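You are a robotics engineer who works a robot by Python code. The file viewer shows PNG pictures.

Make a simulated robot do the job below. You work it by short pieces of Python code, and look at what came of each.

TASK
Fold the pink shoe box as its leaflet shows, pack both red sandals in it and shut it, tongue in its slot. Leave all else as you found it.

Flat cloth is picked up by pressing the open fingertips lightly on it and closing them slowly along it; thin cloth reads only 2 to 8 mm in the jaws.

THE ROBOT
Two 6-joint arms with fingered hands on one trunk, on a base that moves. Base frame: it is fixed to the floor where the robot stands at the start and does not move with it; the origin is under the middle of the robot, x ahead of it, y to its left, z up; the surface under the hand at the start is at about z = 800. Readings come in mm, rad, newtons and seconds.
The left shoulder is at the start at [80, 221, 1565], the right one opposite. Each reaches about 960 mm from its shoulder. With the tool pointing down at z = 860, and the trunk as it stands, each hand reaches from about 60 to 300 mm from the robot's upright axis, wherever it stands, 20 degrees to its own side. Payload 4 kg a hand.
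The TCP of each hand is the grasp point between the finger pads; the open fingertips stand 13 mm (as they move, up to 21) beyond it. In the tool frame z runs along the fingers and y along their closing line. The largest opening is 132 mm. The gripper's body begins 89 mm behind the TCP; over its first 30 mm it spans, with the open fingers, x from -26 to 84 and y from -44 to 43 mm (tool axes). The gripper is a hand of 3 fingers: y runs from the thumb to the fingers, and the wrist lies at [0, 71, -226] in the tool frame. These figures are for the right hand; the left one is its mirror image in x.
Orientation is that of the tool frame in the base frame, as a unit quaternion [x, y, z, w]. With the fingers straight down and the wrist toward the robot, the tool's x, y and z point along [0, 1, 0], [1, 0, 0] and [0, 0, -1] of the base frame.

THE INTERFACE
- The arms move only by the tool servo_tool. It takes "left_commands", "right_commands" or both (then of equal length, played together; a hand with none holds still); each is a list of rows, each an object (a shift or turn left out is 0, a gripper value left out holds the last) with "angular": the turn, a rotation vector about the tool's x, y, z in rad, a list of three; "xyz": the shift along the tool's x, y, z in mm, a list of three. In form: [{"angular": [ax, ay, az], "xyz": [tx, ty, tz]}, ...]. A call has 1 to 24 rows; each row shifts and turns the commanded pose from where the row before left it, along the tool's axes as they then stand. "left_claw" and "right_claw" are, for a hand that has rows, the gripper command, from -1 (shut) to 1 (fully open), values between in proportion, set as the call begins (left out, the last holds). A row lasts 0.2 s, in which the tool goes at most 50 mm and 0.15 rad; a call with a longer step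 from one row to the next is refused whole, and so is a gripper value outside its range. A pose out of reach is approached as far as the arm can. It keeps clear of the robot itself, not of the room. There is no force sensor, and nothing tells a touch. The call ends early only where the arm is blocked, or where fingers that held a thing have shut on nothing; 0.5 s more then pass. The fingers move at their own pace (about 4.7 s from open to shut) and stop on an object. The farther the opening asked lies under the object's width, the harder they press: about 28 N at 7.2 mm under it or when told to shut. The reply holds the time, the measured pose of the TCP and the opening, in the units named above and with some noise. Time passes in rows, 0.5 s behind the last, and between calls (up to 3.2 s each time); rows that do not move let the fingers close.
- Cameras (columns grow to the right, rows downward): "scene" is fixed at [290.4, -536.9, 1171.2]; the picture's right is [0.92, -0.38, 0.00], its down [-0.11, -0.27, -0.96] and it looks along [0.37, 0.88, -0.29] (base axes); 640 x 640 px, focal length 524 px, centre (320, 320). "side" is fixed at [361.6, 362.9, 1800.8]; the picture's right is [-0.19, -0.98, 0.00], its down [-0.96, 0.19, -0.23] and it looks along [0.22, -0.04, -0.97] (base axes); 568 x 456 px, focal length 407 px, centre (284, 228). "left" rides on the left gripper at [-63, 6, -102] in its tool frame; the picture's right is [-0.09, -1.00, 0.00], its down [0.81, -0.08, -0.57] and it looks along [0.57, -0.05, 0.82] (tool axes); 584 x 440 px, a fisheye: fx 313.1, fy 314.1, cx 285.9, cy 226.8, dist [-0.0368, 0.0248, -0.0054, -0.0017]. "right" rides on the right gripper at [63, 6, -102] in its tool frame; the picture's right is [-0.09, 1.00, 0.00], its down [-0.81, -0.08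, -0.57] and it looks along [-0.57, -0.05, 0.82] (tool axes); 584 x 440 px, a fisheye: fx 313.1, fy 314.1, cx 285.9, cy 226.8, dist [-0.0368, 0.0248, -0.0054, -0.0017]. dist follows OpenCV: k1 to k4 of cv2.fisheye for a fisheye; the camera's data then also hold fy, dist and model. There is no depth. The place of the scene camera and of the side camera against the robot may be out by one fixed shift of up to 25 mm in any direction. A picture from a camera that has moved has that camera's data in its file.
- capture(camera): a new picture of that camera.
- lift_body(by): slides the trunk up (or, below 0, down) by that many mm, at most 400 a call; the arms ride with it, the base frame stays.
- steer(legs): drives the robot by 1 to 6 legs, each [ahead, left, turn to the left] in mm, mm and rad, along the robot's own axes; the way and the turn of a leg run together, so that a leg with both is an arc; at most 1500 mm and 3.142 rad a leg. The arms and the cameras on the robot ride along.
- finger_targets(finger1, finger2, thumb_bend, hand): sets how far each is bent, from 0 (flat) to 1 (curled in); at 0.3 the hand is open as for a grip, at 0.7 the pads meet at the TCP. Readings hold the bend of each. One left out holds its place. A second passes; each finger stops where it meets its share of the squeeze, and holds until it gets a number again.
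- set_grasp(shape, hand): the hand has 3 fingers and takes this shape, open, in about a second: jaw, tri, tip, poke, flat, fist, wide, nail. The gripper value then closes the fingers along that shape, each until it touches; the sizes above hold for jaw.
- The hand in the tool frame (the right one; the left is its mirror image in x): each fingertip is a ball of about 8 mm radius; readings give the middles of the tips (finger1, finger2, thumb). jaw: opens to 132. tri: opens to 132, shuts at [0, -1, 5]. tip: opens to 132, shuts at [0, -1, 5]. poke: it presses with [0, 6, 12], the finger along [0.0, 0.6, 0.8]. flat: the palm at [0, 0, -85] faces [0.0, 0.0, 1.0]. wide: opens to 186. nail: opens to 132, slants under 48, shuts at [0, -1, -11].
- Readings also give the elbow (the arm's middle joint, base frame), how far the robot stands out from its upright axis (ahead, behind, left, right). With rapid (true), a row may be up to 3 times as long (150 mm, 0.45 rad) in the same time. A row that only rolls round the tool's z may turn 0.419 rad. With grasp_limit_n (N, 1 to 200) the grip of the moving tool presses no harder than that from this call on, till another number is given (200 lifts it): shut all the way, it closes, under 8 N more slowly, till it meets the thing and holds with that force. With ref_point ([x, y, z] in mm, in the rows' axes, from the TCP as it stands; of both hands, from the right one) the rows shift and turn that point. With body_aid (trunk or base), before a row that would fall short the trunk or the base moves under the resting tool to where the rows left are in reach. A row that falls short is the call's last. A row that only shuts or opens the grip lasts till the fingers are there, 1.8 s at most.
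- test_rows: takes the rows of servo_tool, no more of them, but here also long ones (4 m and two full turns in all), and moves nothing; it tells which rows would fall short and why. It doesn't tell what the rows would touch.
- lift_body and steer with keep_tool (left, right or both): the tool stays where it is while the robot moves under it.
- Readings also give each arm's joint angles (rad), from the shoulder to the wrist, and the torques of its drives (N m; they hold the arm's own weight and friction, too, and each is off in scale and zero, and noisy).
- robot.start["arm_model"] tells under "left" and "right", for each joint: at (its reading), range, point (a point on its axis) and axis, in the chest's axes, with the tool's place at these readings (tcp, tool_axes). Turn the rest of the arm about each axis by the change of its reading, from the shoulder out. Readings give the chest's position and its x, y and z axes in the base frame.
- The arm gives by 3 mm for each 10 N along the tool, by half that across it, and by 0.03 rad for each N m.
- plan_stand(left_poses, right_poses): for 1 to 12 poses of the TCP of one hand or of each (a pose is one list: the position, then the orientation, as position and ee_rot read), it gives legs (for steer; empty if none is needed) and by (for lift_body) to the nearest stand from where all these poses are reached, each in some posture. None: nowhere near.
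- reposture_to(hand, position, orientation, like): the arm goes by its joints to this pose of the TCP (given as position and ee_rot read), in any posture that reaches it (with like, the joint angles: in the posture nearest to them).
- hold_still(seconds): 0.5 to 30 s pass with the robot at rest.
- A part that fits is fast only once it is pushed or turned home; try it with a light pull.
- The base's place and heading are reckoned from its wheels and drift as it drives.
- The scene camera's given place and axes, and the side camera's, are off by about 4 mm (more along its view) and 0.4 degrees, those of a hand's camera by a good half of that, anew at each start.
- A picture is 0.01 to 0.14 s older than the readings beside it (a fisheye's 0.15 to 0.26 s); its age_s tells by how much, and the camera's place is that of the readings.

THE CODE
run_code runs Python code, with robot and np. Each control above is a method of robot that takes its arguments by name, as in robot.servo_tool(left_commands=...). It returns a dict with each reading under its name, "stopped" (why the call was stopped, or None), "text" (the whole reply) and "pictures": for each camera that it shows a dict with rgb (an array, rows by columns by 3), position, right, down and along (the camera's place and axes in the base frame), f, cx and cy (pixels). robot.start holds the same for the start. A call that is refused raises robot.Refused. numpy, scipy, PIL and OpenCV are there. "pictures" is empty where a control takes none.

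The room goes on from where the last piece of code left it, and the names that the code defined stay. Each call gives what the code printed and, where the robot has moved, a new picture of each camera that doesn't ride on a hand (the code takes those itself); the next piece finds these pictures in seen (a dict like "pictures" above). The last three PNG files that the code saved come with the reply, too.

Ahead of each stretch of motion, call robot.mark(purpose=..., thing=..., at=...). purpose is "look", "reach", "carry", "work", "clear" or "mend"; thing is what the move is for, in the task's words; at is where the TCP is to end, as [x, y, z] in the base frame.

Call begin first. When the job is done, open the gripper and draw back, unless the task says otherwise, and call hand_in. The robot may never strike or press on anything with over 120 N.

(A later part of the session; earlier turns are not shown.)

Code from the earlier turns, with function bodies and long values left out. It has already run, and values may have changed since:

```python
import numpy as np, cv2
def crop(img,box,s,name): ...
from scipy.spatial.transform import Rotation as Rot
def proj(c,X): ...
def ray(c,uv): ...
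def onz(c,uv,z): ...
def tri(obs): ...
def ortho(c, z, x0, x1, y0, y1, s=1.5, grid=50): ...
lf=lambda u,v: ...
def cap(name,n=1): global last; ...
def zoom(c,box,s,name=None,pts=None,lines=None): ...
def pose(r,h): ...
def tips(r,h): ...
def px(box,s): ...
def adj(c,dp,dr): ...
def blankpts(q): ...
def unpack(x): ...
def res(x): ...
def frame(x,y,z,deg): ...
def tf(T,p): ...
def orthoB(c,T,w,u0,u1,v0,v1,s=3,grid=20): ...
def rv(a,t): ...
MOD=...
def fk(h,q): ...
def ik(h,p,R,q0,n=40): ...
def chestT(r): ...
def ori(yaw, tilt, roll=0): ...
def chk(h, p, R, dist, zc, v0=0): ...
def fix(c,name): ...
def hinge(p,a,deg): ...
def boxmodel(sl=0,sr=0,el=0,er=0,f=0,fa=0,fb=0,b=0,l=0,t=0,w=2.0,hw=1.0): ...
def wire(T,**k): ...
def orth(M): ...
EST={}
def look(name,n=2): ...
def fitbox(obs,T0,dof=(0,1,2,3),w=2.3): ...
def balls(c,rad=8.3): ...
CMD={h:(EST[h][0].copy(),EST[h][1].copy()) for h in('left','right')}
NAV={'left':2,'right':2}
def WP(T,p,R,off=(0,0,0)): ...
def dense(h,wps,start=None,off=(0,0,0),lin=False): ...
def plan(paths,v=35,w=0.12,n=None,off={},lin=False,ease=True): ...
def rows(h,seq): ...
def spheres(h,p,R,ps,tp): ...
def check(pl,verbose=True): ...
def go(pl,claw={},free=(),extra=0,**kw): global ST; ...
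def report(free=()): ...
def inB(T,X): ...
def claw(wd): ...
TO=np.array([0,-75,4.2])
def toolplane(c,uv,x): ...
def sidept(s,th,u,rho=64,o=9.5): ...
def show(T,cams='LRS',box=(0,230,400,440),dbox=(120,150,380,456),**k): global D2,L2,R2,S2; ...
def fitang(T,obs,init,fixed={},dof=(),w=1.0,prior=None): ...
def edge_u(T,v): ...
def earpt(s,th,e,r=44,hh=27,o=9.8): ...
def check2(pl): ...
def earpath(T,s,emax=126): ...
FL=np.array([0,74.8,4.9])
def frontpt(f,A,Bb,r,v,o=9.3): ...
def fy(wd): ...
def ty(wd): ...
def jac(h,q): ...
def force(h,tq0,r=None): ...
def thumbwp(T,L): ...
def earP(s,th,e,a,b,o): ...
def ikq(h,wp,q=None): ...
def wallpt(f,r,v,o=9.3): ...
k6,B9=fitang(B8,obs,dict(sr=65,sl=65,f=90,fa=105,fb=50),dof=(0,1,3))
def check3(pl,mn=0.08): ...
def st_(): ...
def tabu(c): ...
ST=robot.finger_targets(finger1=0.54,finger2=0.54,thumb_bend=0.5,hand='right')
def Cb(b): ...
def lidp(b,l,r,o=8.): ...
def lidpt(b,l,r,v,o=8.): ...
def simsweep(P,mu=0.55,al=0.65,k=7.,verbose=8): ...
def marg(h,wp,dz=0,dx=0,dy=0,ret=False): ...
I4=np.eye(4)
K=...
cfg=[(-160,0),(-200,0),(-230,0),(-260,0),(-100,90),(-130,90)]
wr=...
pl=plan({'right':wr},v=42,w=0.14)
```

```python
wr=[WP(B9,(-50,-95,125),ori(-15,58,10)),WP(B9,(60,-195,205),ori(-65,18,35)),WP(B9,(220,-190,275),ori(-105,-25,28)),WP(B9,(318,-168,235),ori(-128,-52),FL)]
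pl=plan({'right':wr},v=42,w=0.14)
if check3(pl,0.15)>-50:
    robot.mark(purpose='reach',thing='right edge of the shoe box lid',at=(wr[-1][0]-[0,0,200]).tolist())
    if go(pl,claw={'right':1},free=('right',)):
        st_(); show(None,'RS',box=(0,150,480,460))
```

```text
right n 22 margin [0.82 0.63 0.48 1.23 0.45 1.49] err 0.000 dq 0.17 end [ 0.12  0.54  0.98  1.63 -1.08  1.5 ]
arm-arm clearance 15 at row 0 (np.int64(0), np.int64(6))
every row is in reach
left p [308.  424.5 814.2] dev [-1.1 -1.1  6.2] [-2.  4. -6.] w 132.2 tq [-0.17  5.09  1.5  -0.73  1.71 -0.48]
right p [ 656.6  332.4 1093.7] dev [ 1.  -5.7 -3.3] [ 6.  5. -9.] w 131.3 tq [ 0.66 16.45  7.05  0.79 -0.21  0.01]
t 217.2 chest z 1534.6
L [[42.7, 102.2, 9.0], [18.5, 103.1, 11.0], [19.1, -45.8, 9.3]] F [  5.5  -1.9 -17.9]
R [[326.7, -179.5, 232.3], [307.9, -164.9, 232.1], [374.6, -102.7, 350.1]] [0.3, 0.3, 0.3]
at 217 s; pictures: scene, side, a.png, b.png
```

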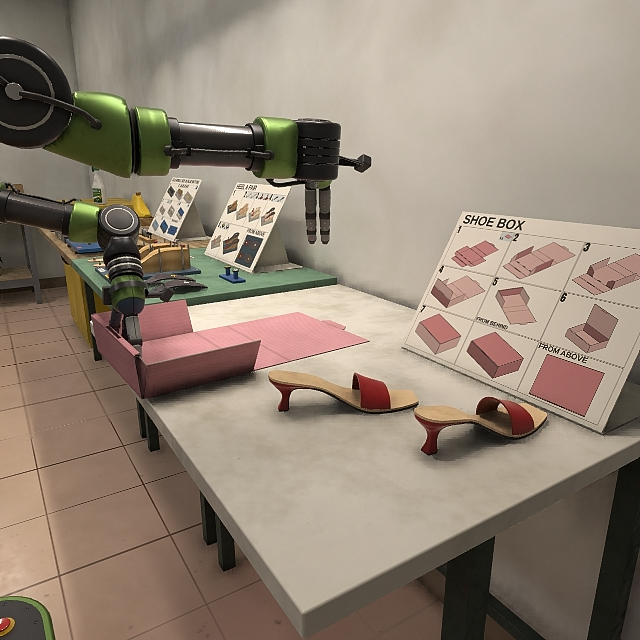

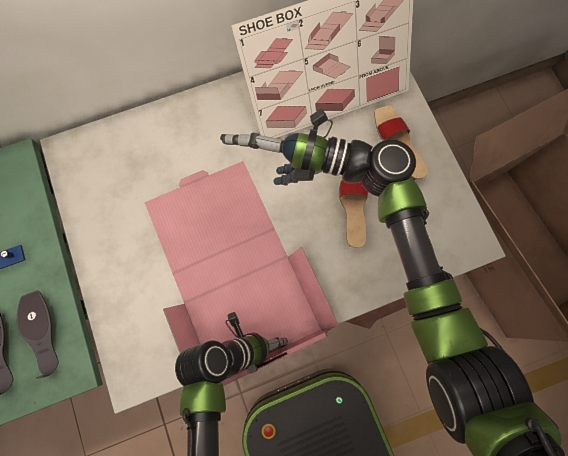

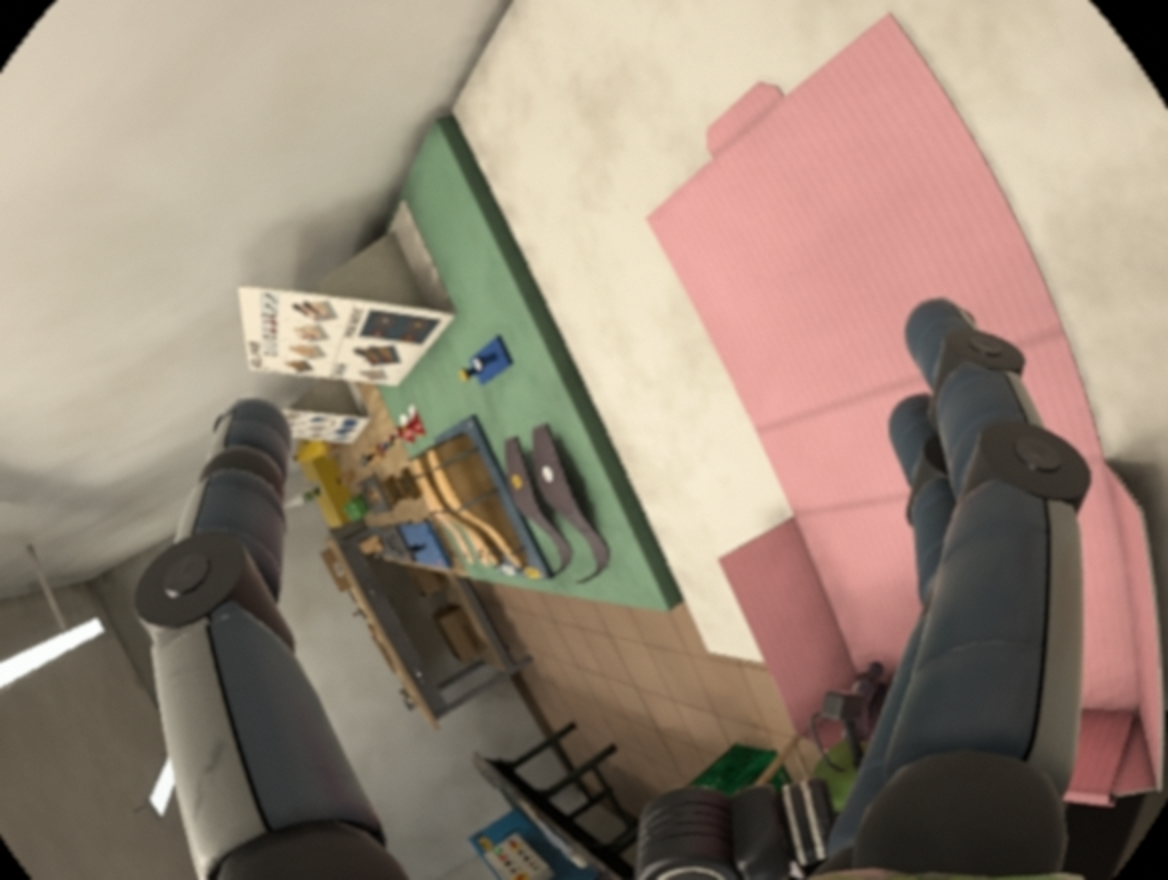

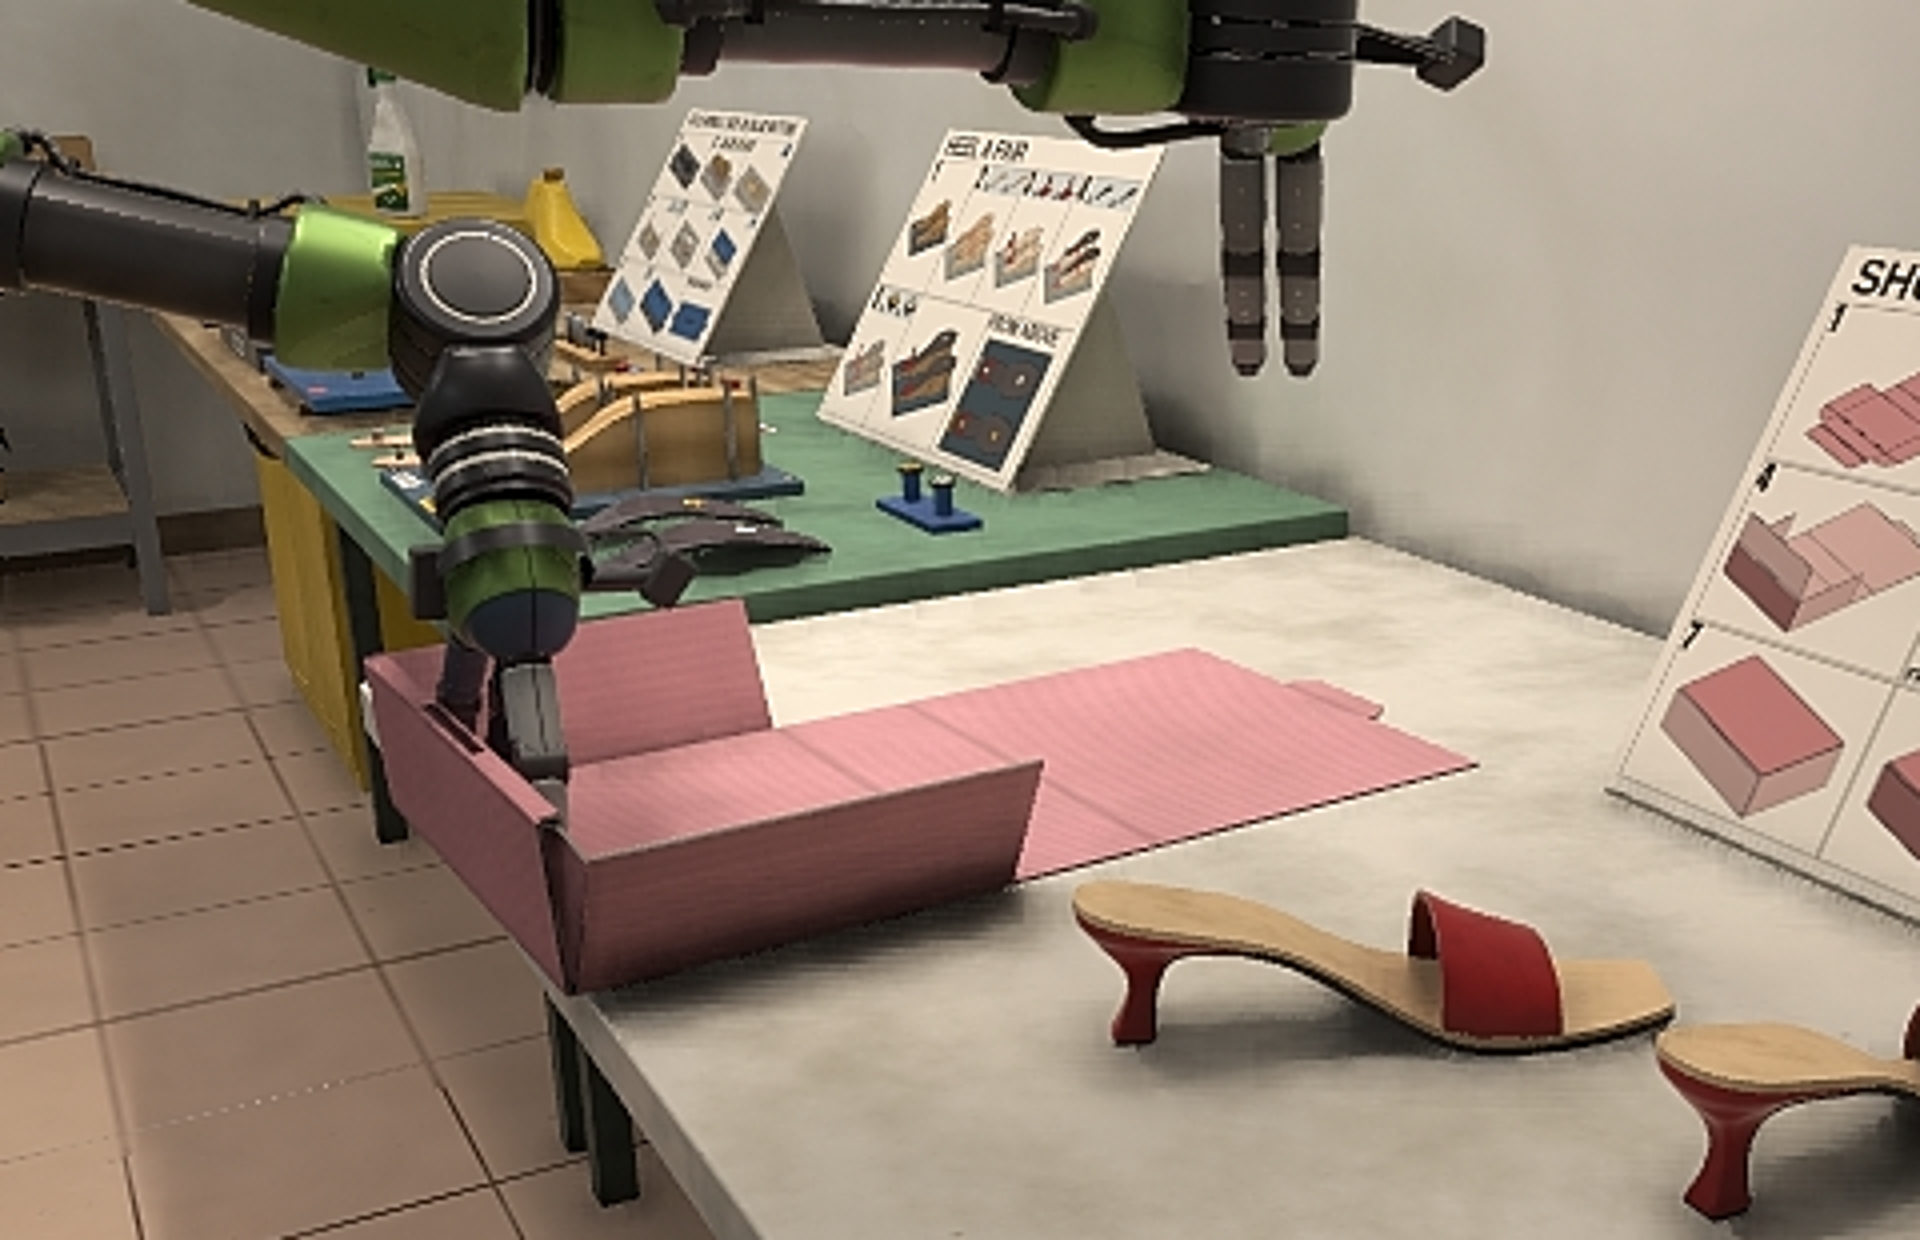

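```python
robot.mark(purpose='reach',thing='right edge of the shoe box lid',at=(CMD['right'][0]-[0,0,200]).tolist())
z0=ST['chest position'][2]
ST=robot.lift_body(by=-200,keep_tool='left'); print(ST['stopped'],ST['text'][:600])
dz=ST['chest position'][2]-z0
CMD['right']=(CMD['right'][0]+[0,0,dz],CMD['right'][1])
report(); st_(); show(None,'RS',box=(0,200,480,460))
```

```text
None time: 220.7
left_position: [308.3, 424.6, 814.1]
left_ee_rot: [-0.075, 0.996, 0.002, -0.045]
left_grip_width: 131.6
left_shape: jaw
left_bend: [0.3, 0.3, 0.3]
left_fingertips: [[-12.1, 74.3, 4.8], [12.1, 73.4, 5.0], [0.1, -75.0, 4.2]]
left_joint angles: [-0.29, 0.056, 0.0, 1.85, 0.693, -1.733, 2.042]
left_joint torques: [-0.1, 3.64, 0.77, 1.08, -0.91, 0.53, -0.22]
left_elbow: [-16.2, 531.9, 964.7]
right_position: [657.5, 332.8, 895.9]
right_ee_rot: [0.876, -0.198, 0.093, -0.429]
right_grip_width: 131.3
right_shape: jaw
right_bend: [0.3, 0.3, 0.3]
right_fingertips: [[11.5, 73.6, 5.1], [-12.3, 7
left p [308.3 424.6 814.1] dev [-0.8 -1.   6.1] [ -0.   2. -10.] w 131.6 tq [-0.1   3.64  1.08 -0.91  0.53 -0.22]
right p [657.5 332.8 895.9] dev [ 1.9 -5.3 -2.6] [ 4.  6. -9.] w 131.3 tq [ 1.13 17.68  6.79  0.84 -0.32 -0.08]
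t 220.7 chest z 1336.1
L [[43.3, 102.1, 9.0], [19.2, 103.2, 11.0], [19.2, -45.7, 9.1]] F [  2.7   0.3 -13.5]
R [[327.6, -179.4, 34.6], [308.8, -164.9, 34.4], [375.6, -102.4, 152.2]] [0.3, 0.3, 0.3]
at 221 s; pictures: scene, side, a.png, b.png
```

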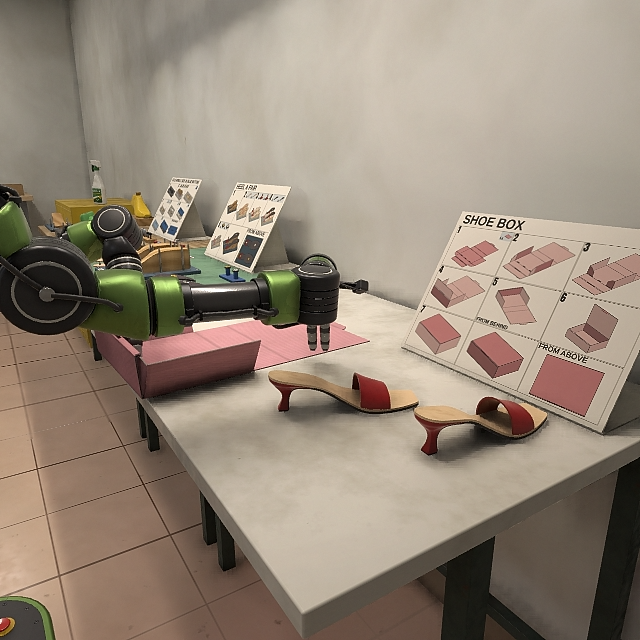

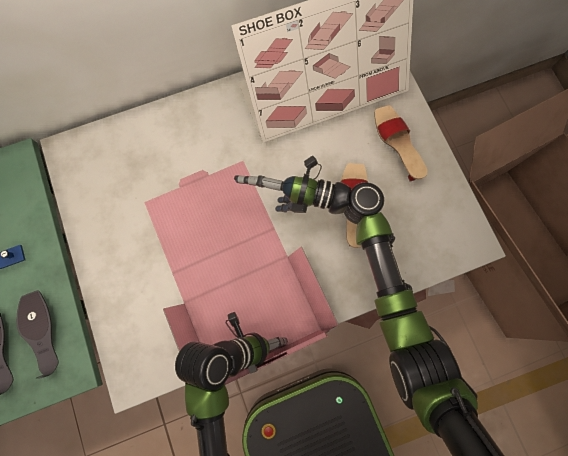

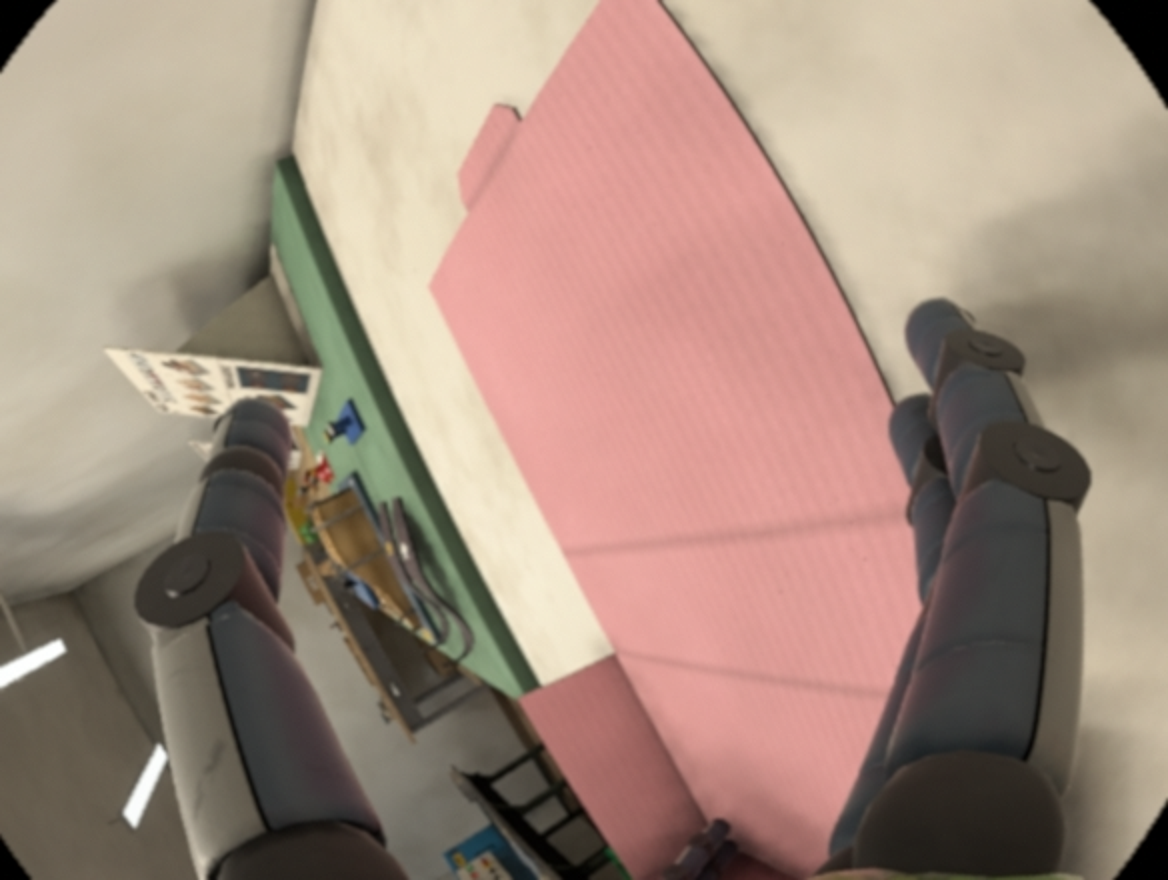

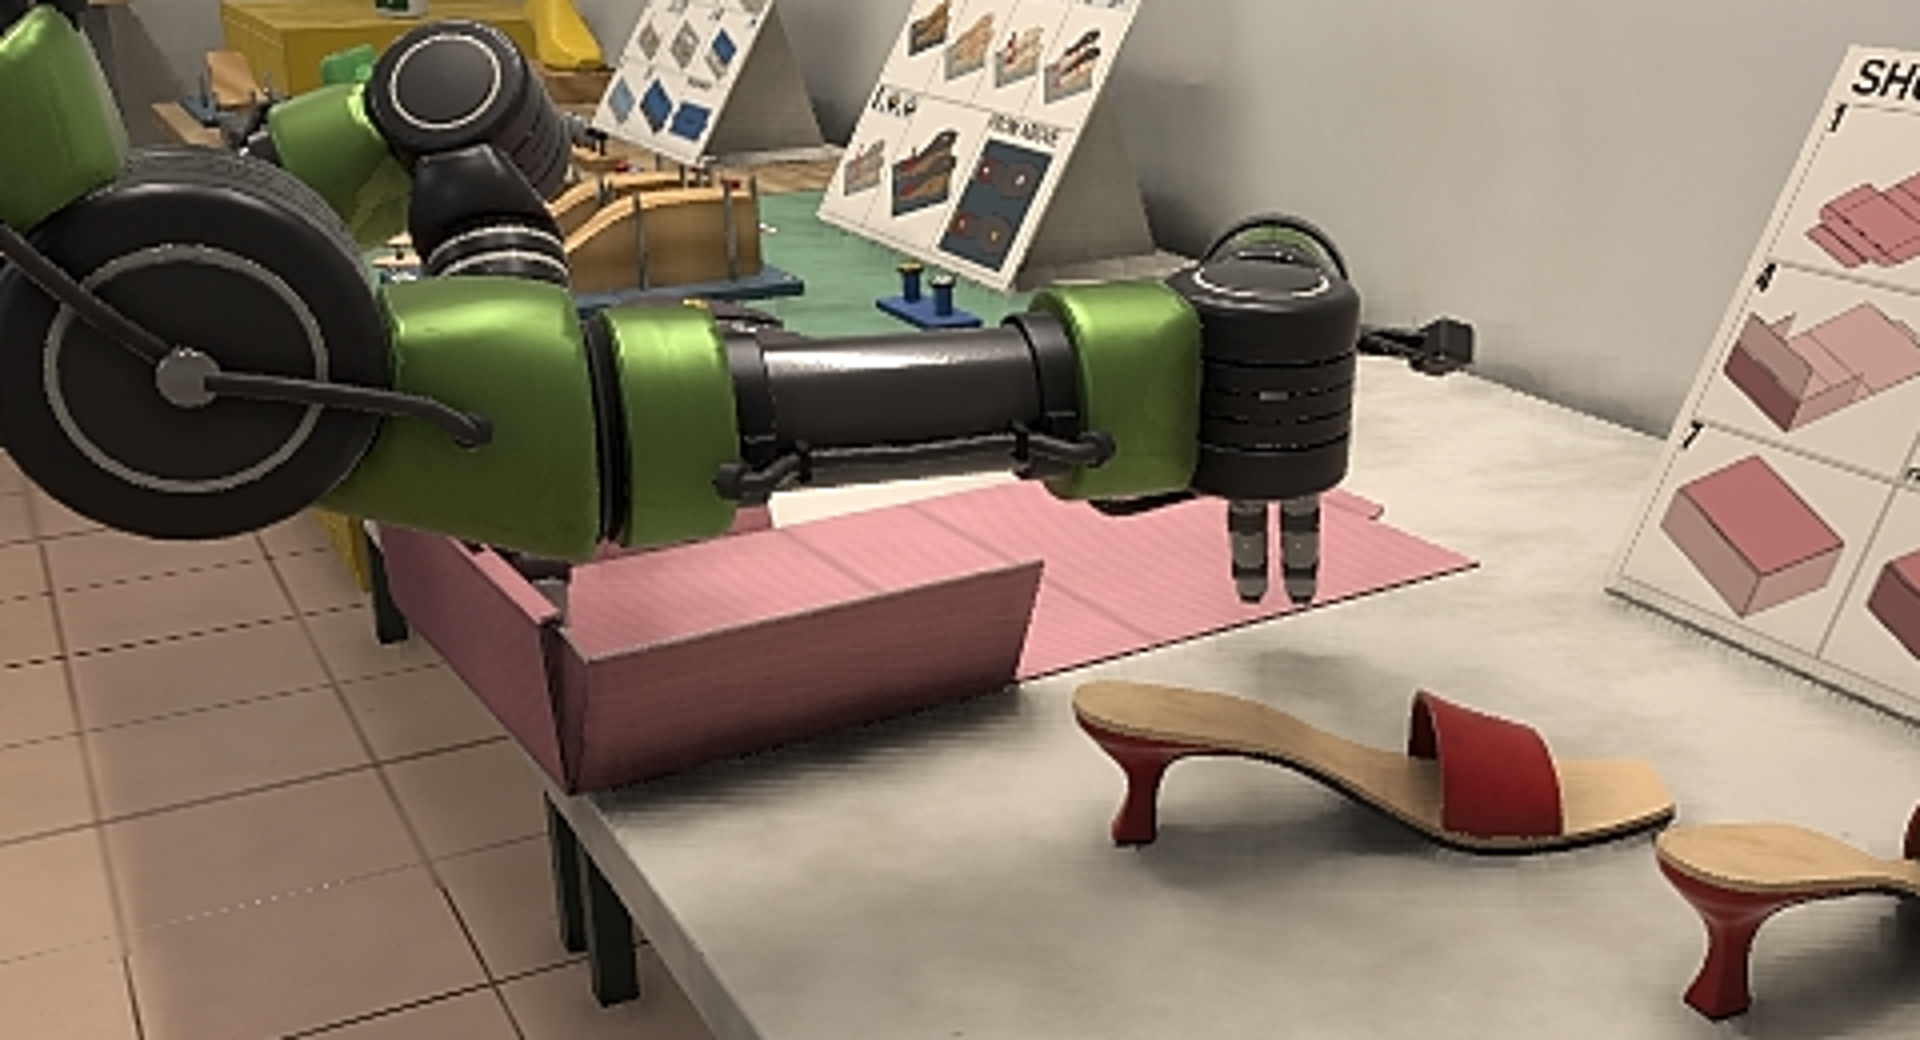

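```python
R2=look('right',3); CMD['right']=EST['right']; NAV['right']=1
wl=thumbwp(B9,[((8,-45,3),ori(86,0.6,1)),((1,-45,2),ori(86,0.6,-5)),((-2,-45,2),ori(86,0.6,-11))])
wr=[WP(B9,(325,-163,13),ori(-128,-52),FL)]
pl=plan({'left':wl,'right':wr},n=9,off={'left':TO,'right':FL})
if check3(pl,0.15)>-50:
    robot.mark(purpose='work',thing='shoe box: rock it so the lid lifts off the table',at=wl[-1][0].tolist())
    go(pl,free=('right',)); st_(); show(None,'LRS',box=(0,200,480,460))
```

```text
left n 9 margin [1.51 0.99 0.52 2.18 0.31 0.98] err 0.000 dq 0.04 end [-0.36 -0.16  2.04  0.59 -1.47  1.91]
right n 9 margin [1.74 1.59 0.83 1.18 0.93 1.51] err 0.000 dq 0.04 end [ 0.11  0.57  0.87  1.68 -1.08  1.4 ]
arm-arm clearance 201 at row 8 (np.int64(0), np.int64(22))
every row is in reach
left p [285.7 420.3 811.7] dev [0.4 0.2 4.8] [-5. -4. -4.] w 131.4 tq [-0.63 -0.03  1.31 -0.32 -0.9   0.38]
right p [661.4 345.9 875.4] dev [0.1 1.4 0.4] [ 2.  1. -2.] w 131.3 tq [ 0.55 17.7   6.76  0.73 -0.25 -0.03]
t 223.8 chest z 1336.1
L [[20.5, 101.9, 9.2], [-2.9, 104.0, 4.8], [-1.9, -44.9, 7.2]] F [-3.9  3.6 -8.3]
R [[335.0, -167.9, 14.2], [316.1, -153.4, 13.8], [381.9, -90.2, 131.7]] [0.3, 0.3, 0.3]
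at 224 s; pictures: scene, side, a.png, b.png, c.png
```

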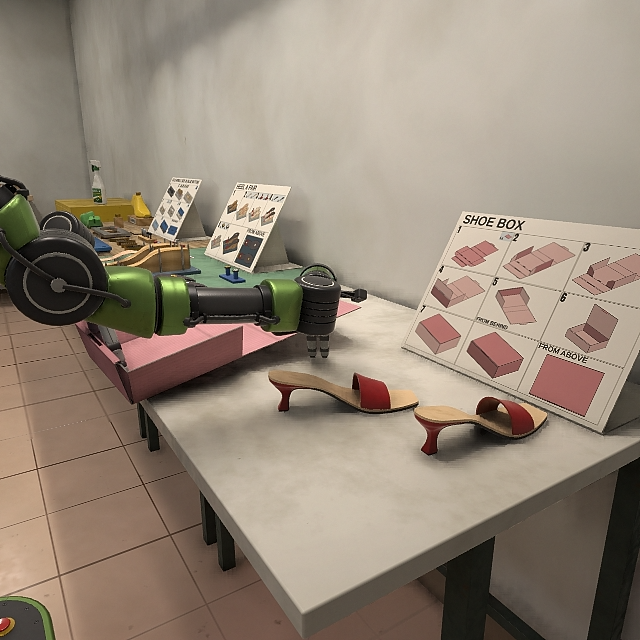

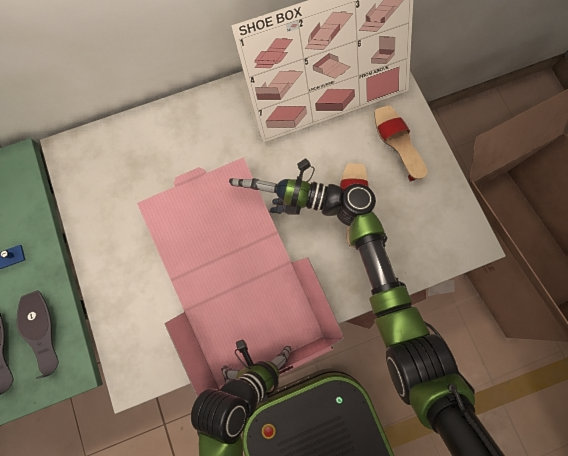

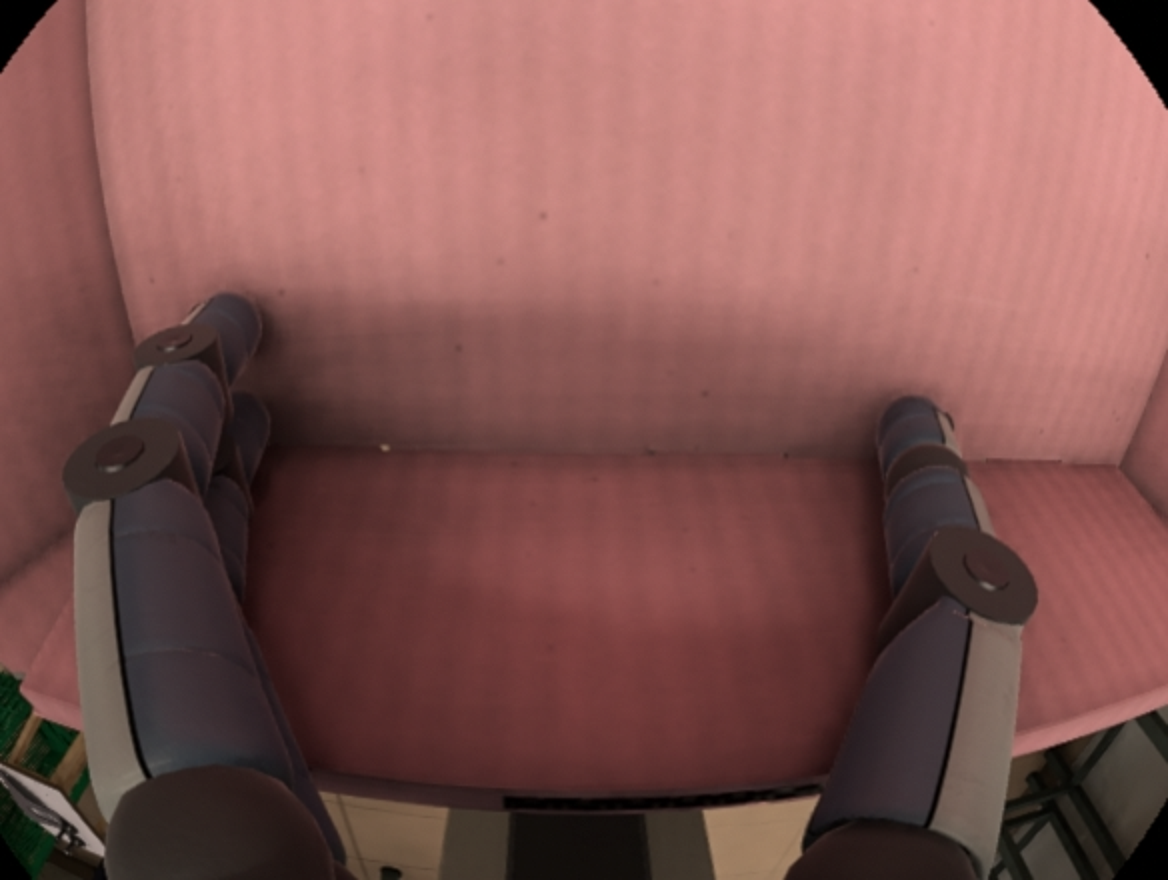

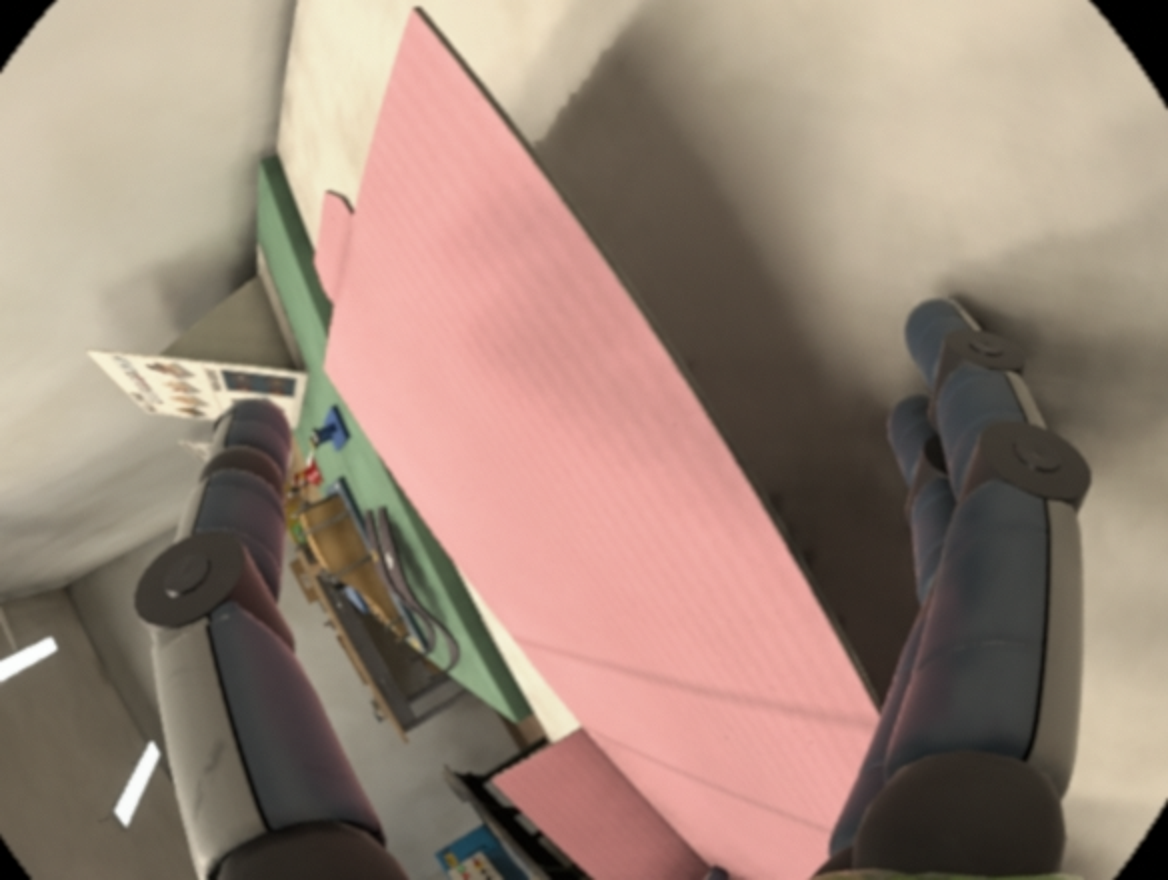

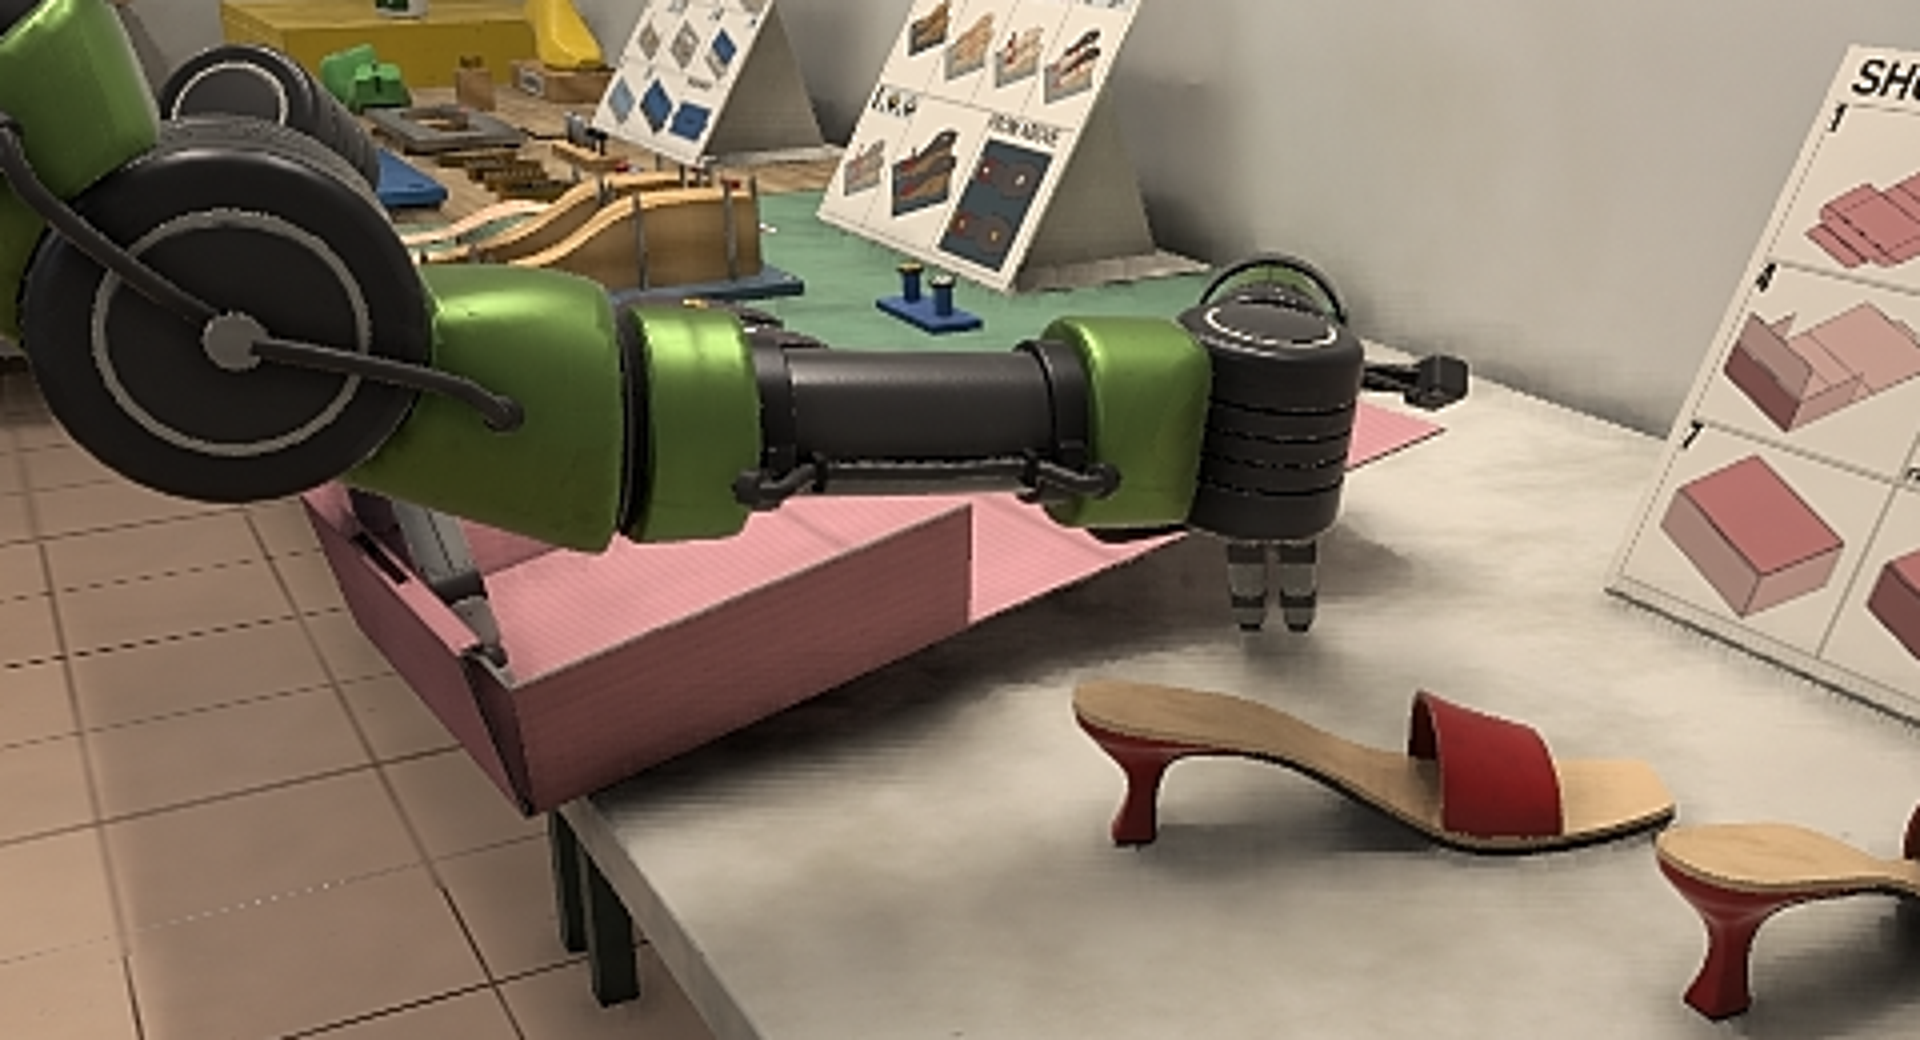

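```python
FT=np.array([-12,74.8,4.9]); FC=np.array([-12,76,-28.])
p1=plan({'right':[WP(B9,(335,-116,15),ori(-127,-52),FT)]},n=3,off={'right':FT})
c0=dict(CMD); CMD['right']=p1['right'][-1]
wl=thumbwp(B9,[((8,-45,1),ori(86,0.6,-3)),((28,-45,0),ori(86,0.6,3)),((54,-45,-1),ori(86,0.6,7))])
p2=plan({'left':wl,'right':[WP(B9,(372,-137,66),ori(-125,-53),FC)]},n=10,off={'left':TO,'right':FC}); CMD.update(c0)
pl={'left':[CMD['left']]*3+p2['left'],'right':p1['right']+p2['right']}
if check3(pl,0.15)>-50:
    robot.mark(purpose='work',thing='shoe box lid: get under it and set the box back on the table',at=pl['right'][-1][0].tolist())
    go(pl); st_(); show(None,'LRS',box=(0,200,480,460))
```

```text
left n 13 margin [1.51 0.99 0.52 2.16 0.28 1.  ] err 0.000 dq 0.06 end [-0.25  0.16  1.69  0.71 -1.72  2.01]
right n 13 margin [1.78 1.18 0.13 1.01 0.9  1.62] err 0.037 dq 0.21 end [ 0.04  0.98  0.2   1.84 -1.11  1.1 ]
arm-arm clearance 189 at row 2 (np.int64(0), np.int64(21))
right hand would fall short: row 12 (row 12: the arm is stretched; short by 3.0 mm and 0.0 rad; the last pose is in reach with the trunk moved by -150.0 mm; with body_aid the robot looks for a place from which the rows are in reach)
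at 224 s; pictures: scene, side
```

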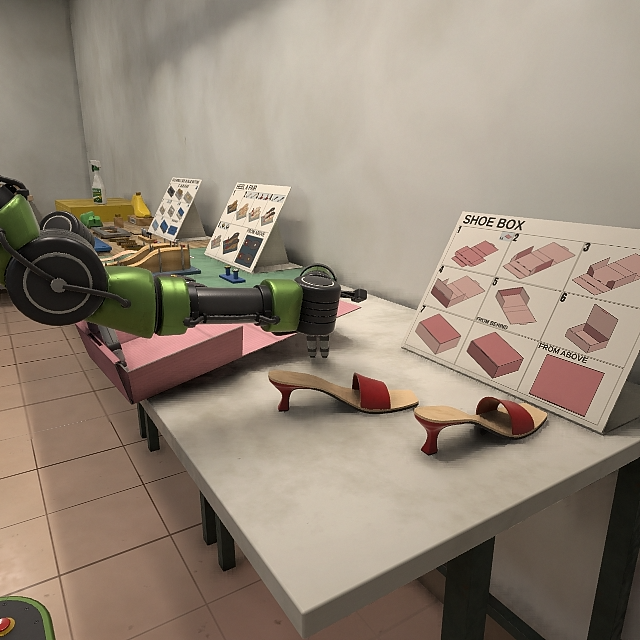

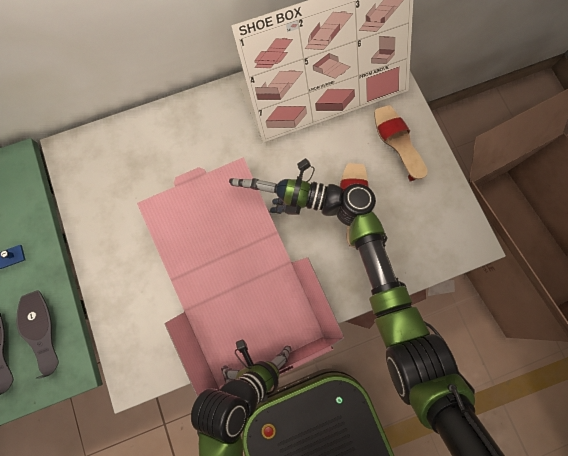

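```python
c0=dict(CMD); CMD['right']=p1['right'][-1]
p2=plan({'left':wl,'right':[WP(B9,(346,-137,72),ori(-127,-53),FC)]},n=10,off={'left':TO,'right':FC}); CMD.update(c0)
pl={'left':[CMD['left']]*3+p2['left'],'right':p1['right']+p2['right']}
if check3(pl,0.15)>-50:
    robot.mark(purpose='work',thing='shoe box lid: get under it and set the box back on the table',at=pl['right'][-1][0].tolist())
    go(pl); st_(); show(None,'LRS',box=(0,200,480,460))
```

```text
left n 13 margin [1.51 0.99 0.52 2.16 0.28 1.  ] err 0.000 dq 0.06 end [-0.25  0.16  1.69  0.71 -1.72  2.01]
right n 13 margin [1.78 1.44 0.66 1.14 0.95 1.62] err 0.000 dq 0.08 end [ 0.04  0.73  0.7   1.72 -1.03  1.37]
arm-arm clearance 189 at row 2 (np.int64(0), np.int64(21))
every row is in reach
left p [341.1 434.5 812. ] dev [-0.3  1.3  8.1] [-2. -9.  4.] w 132.1 tq [ 0.53  2.79 -0.42 -1.84  1.68 -1.07]
right p [695.3 393.7 915. ] dev [-1.2 -0.1 -0.8] [-3. -3.  6.] w 131.6 tq [-1.21 18.43  6.54  0.98 -0.89  0.46]
t 226.9 chest z 1336.4
L [[76.0, 108.3, 7.1], [52.4, 107.1, 8.8], [54.6, -45.5, 8.8]] F [  8.6  -0.8 -21.7]
R [[380.7, -129.0, 53.3], [362.3, -114.4, 53.1], [424.2, -51.1, 172.0]] [0.3, 0.3, 0.3]
at 227 s; pictures: scene, side, a.png, b.png, c.png
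```

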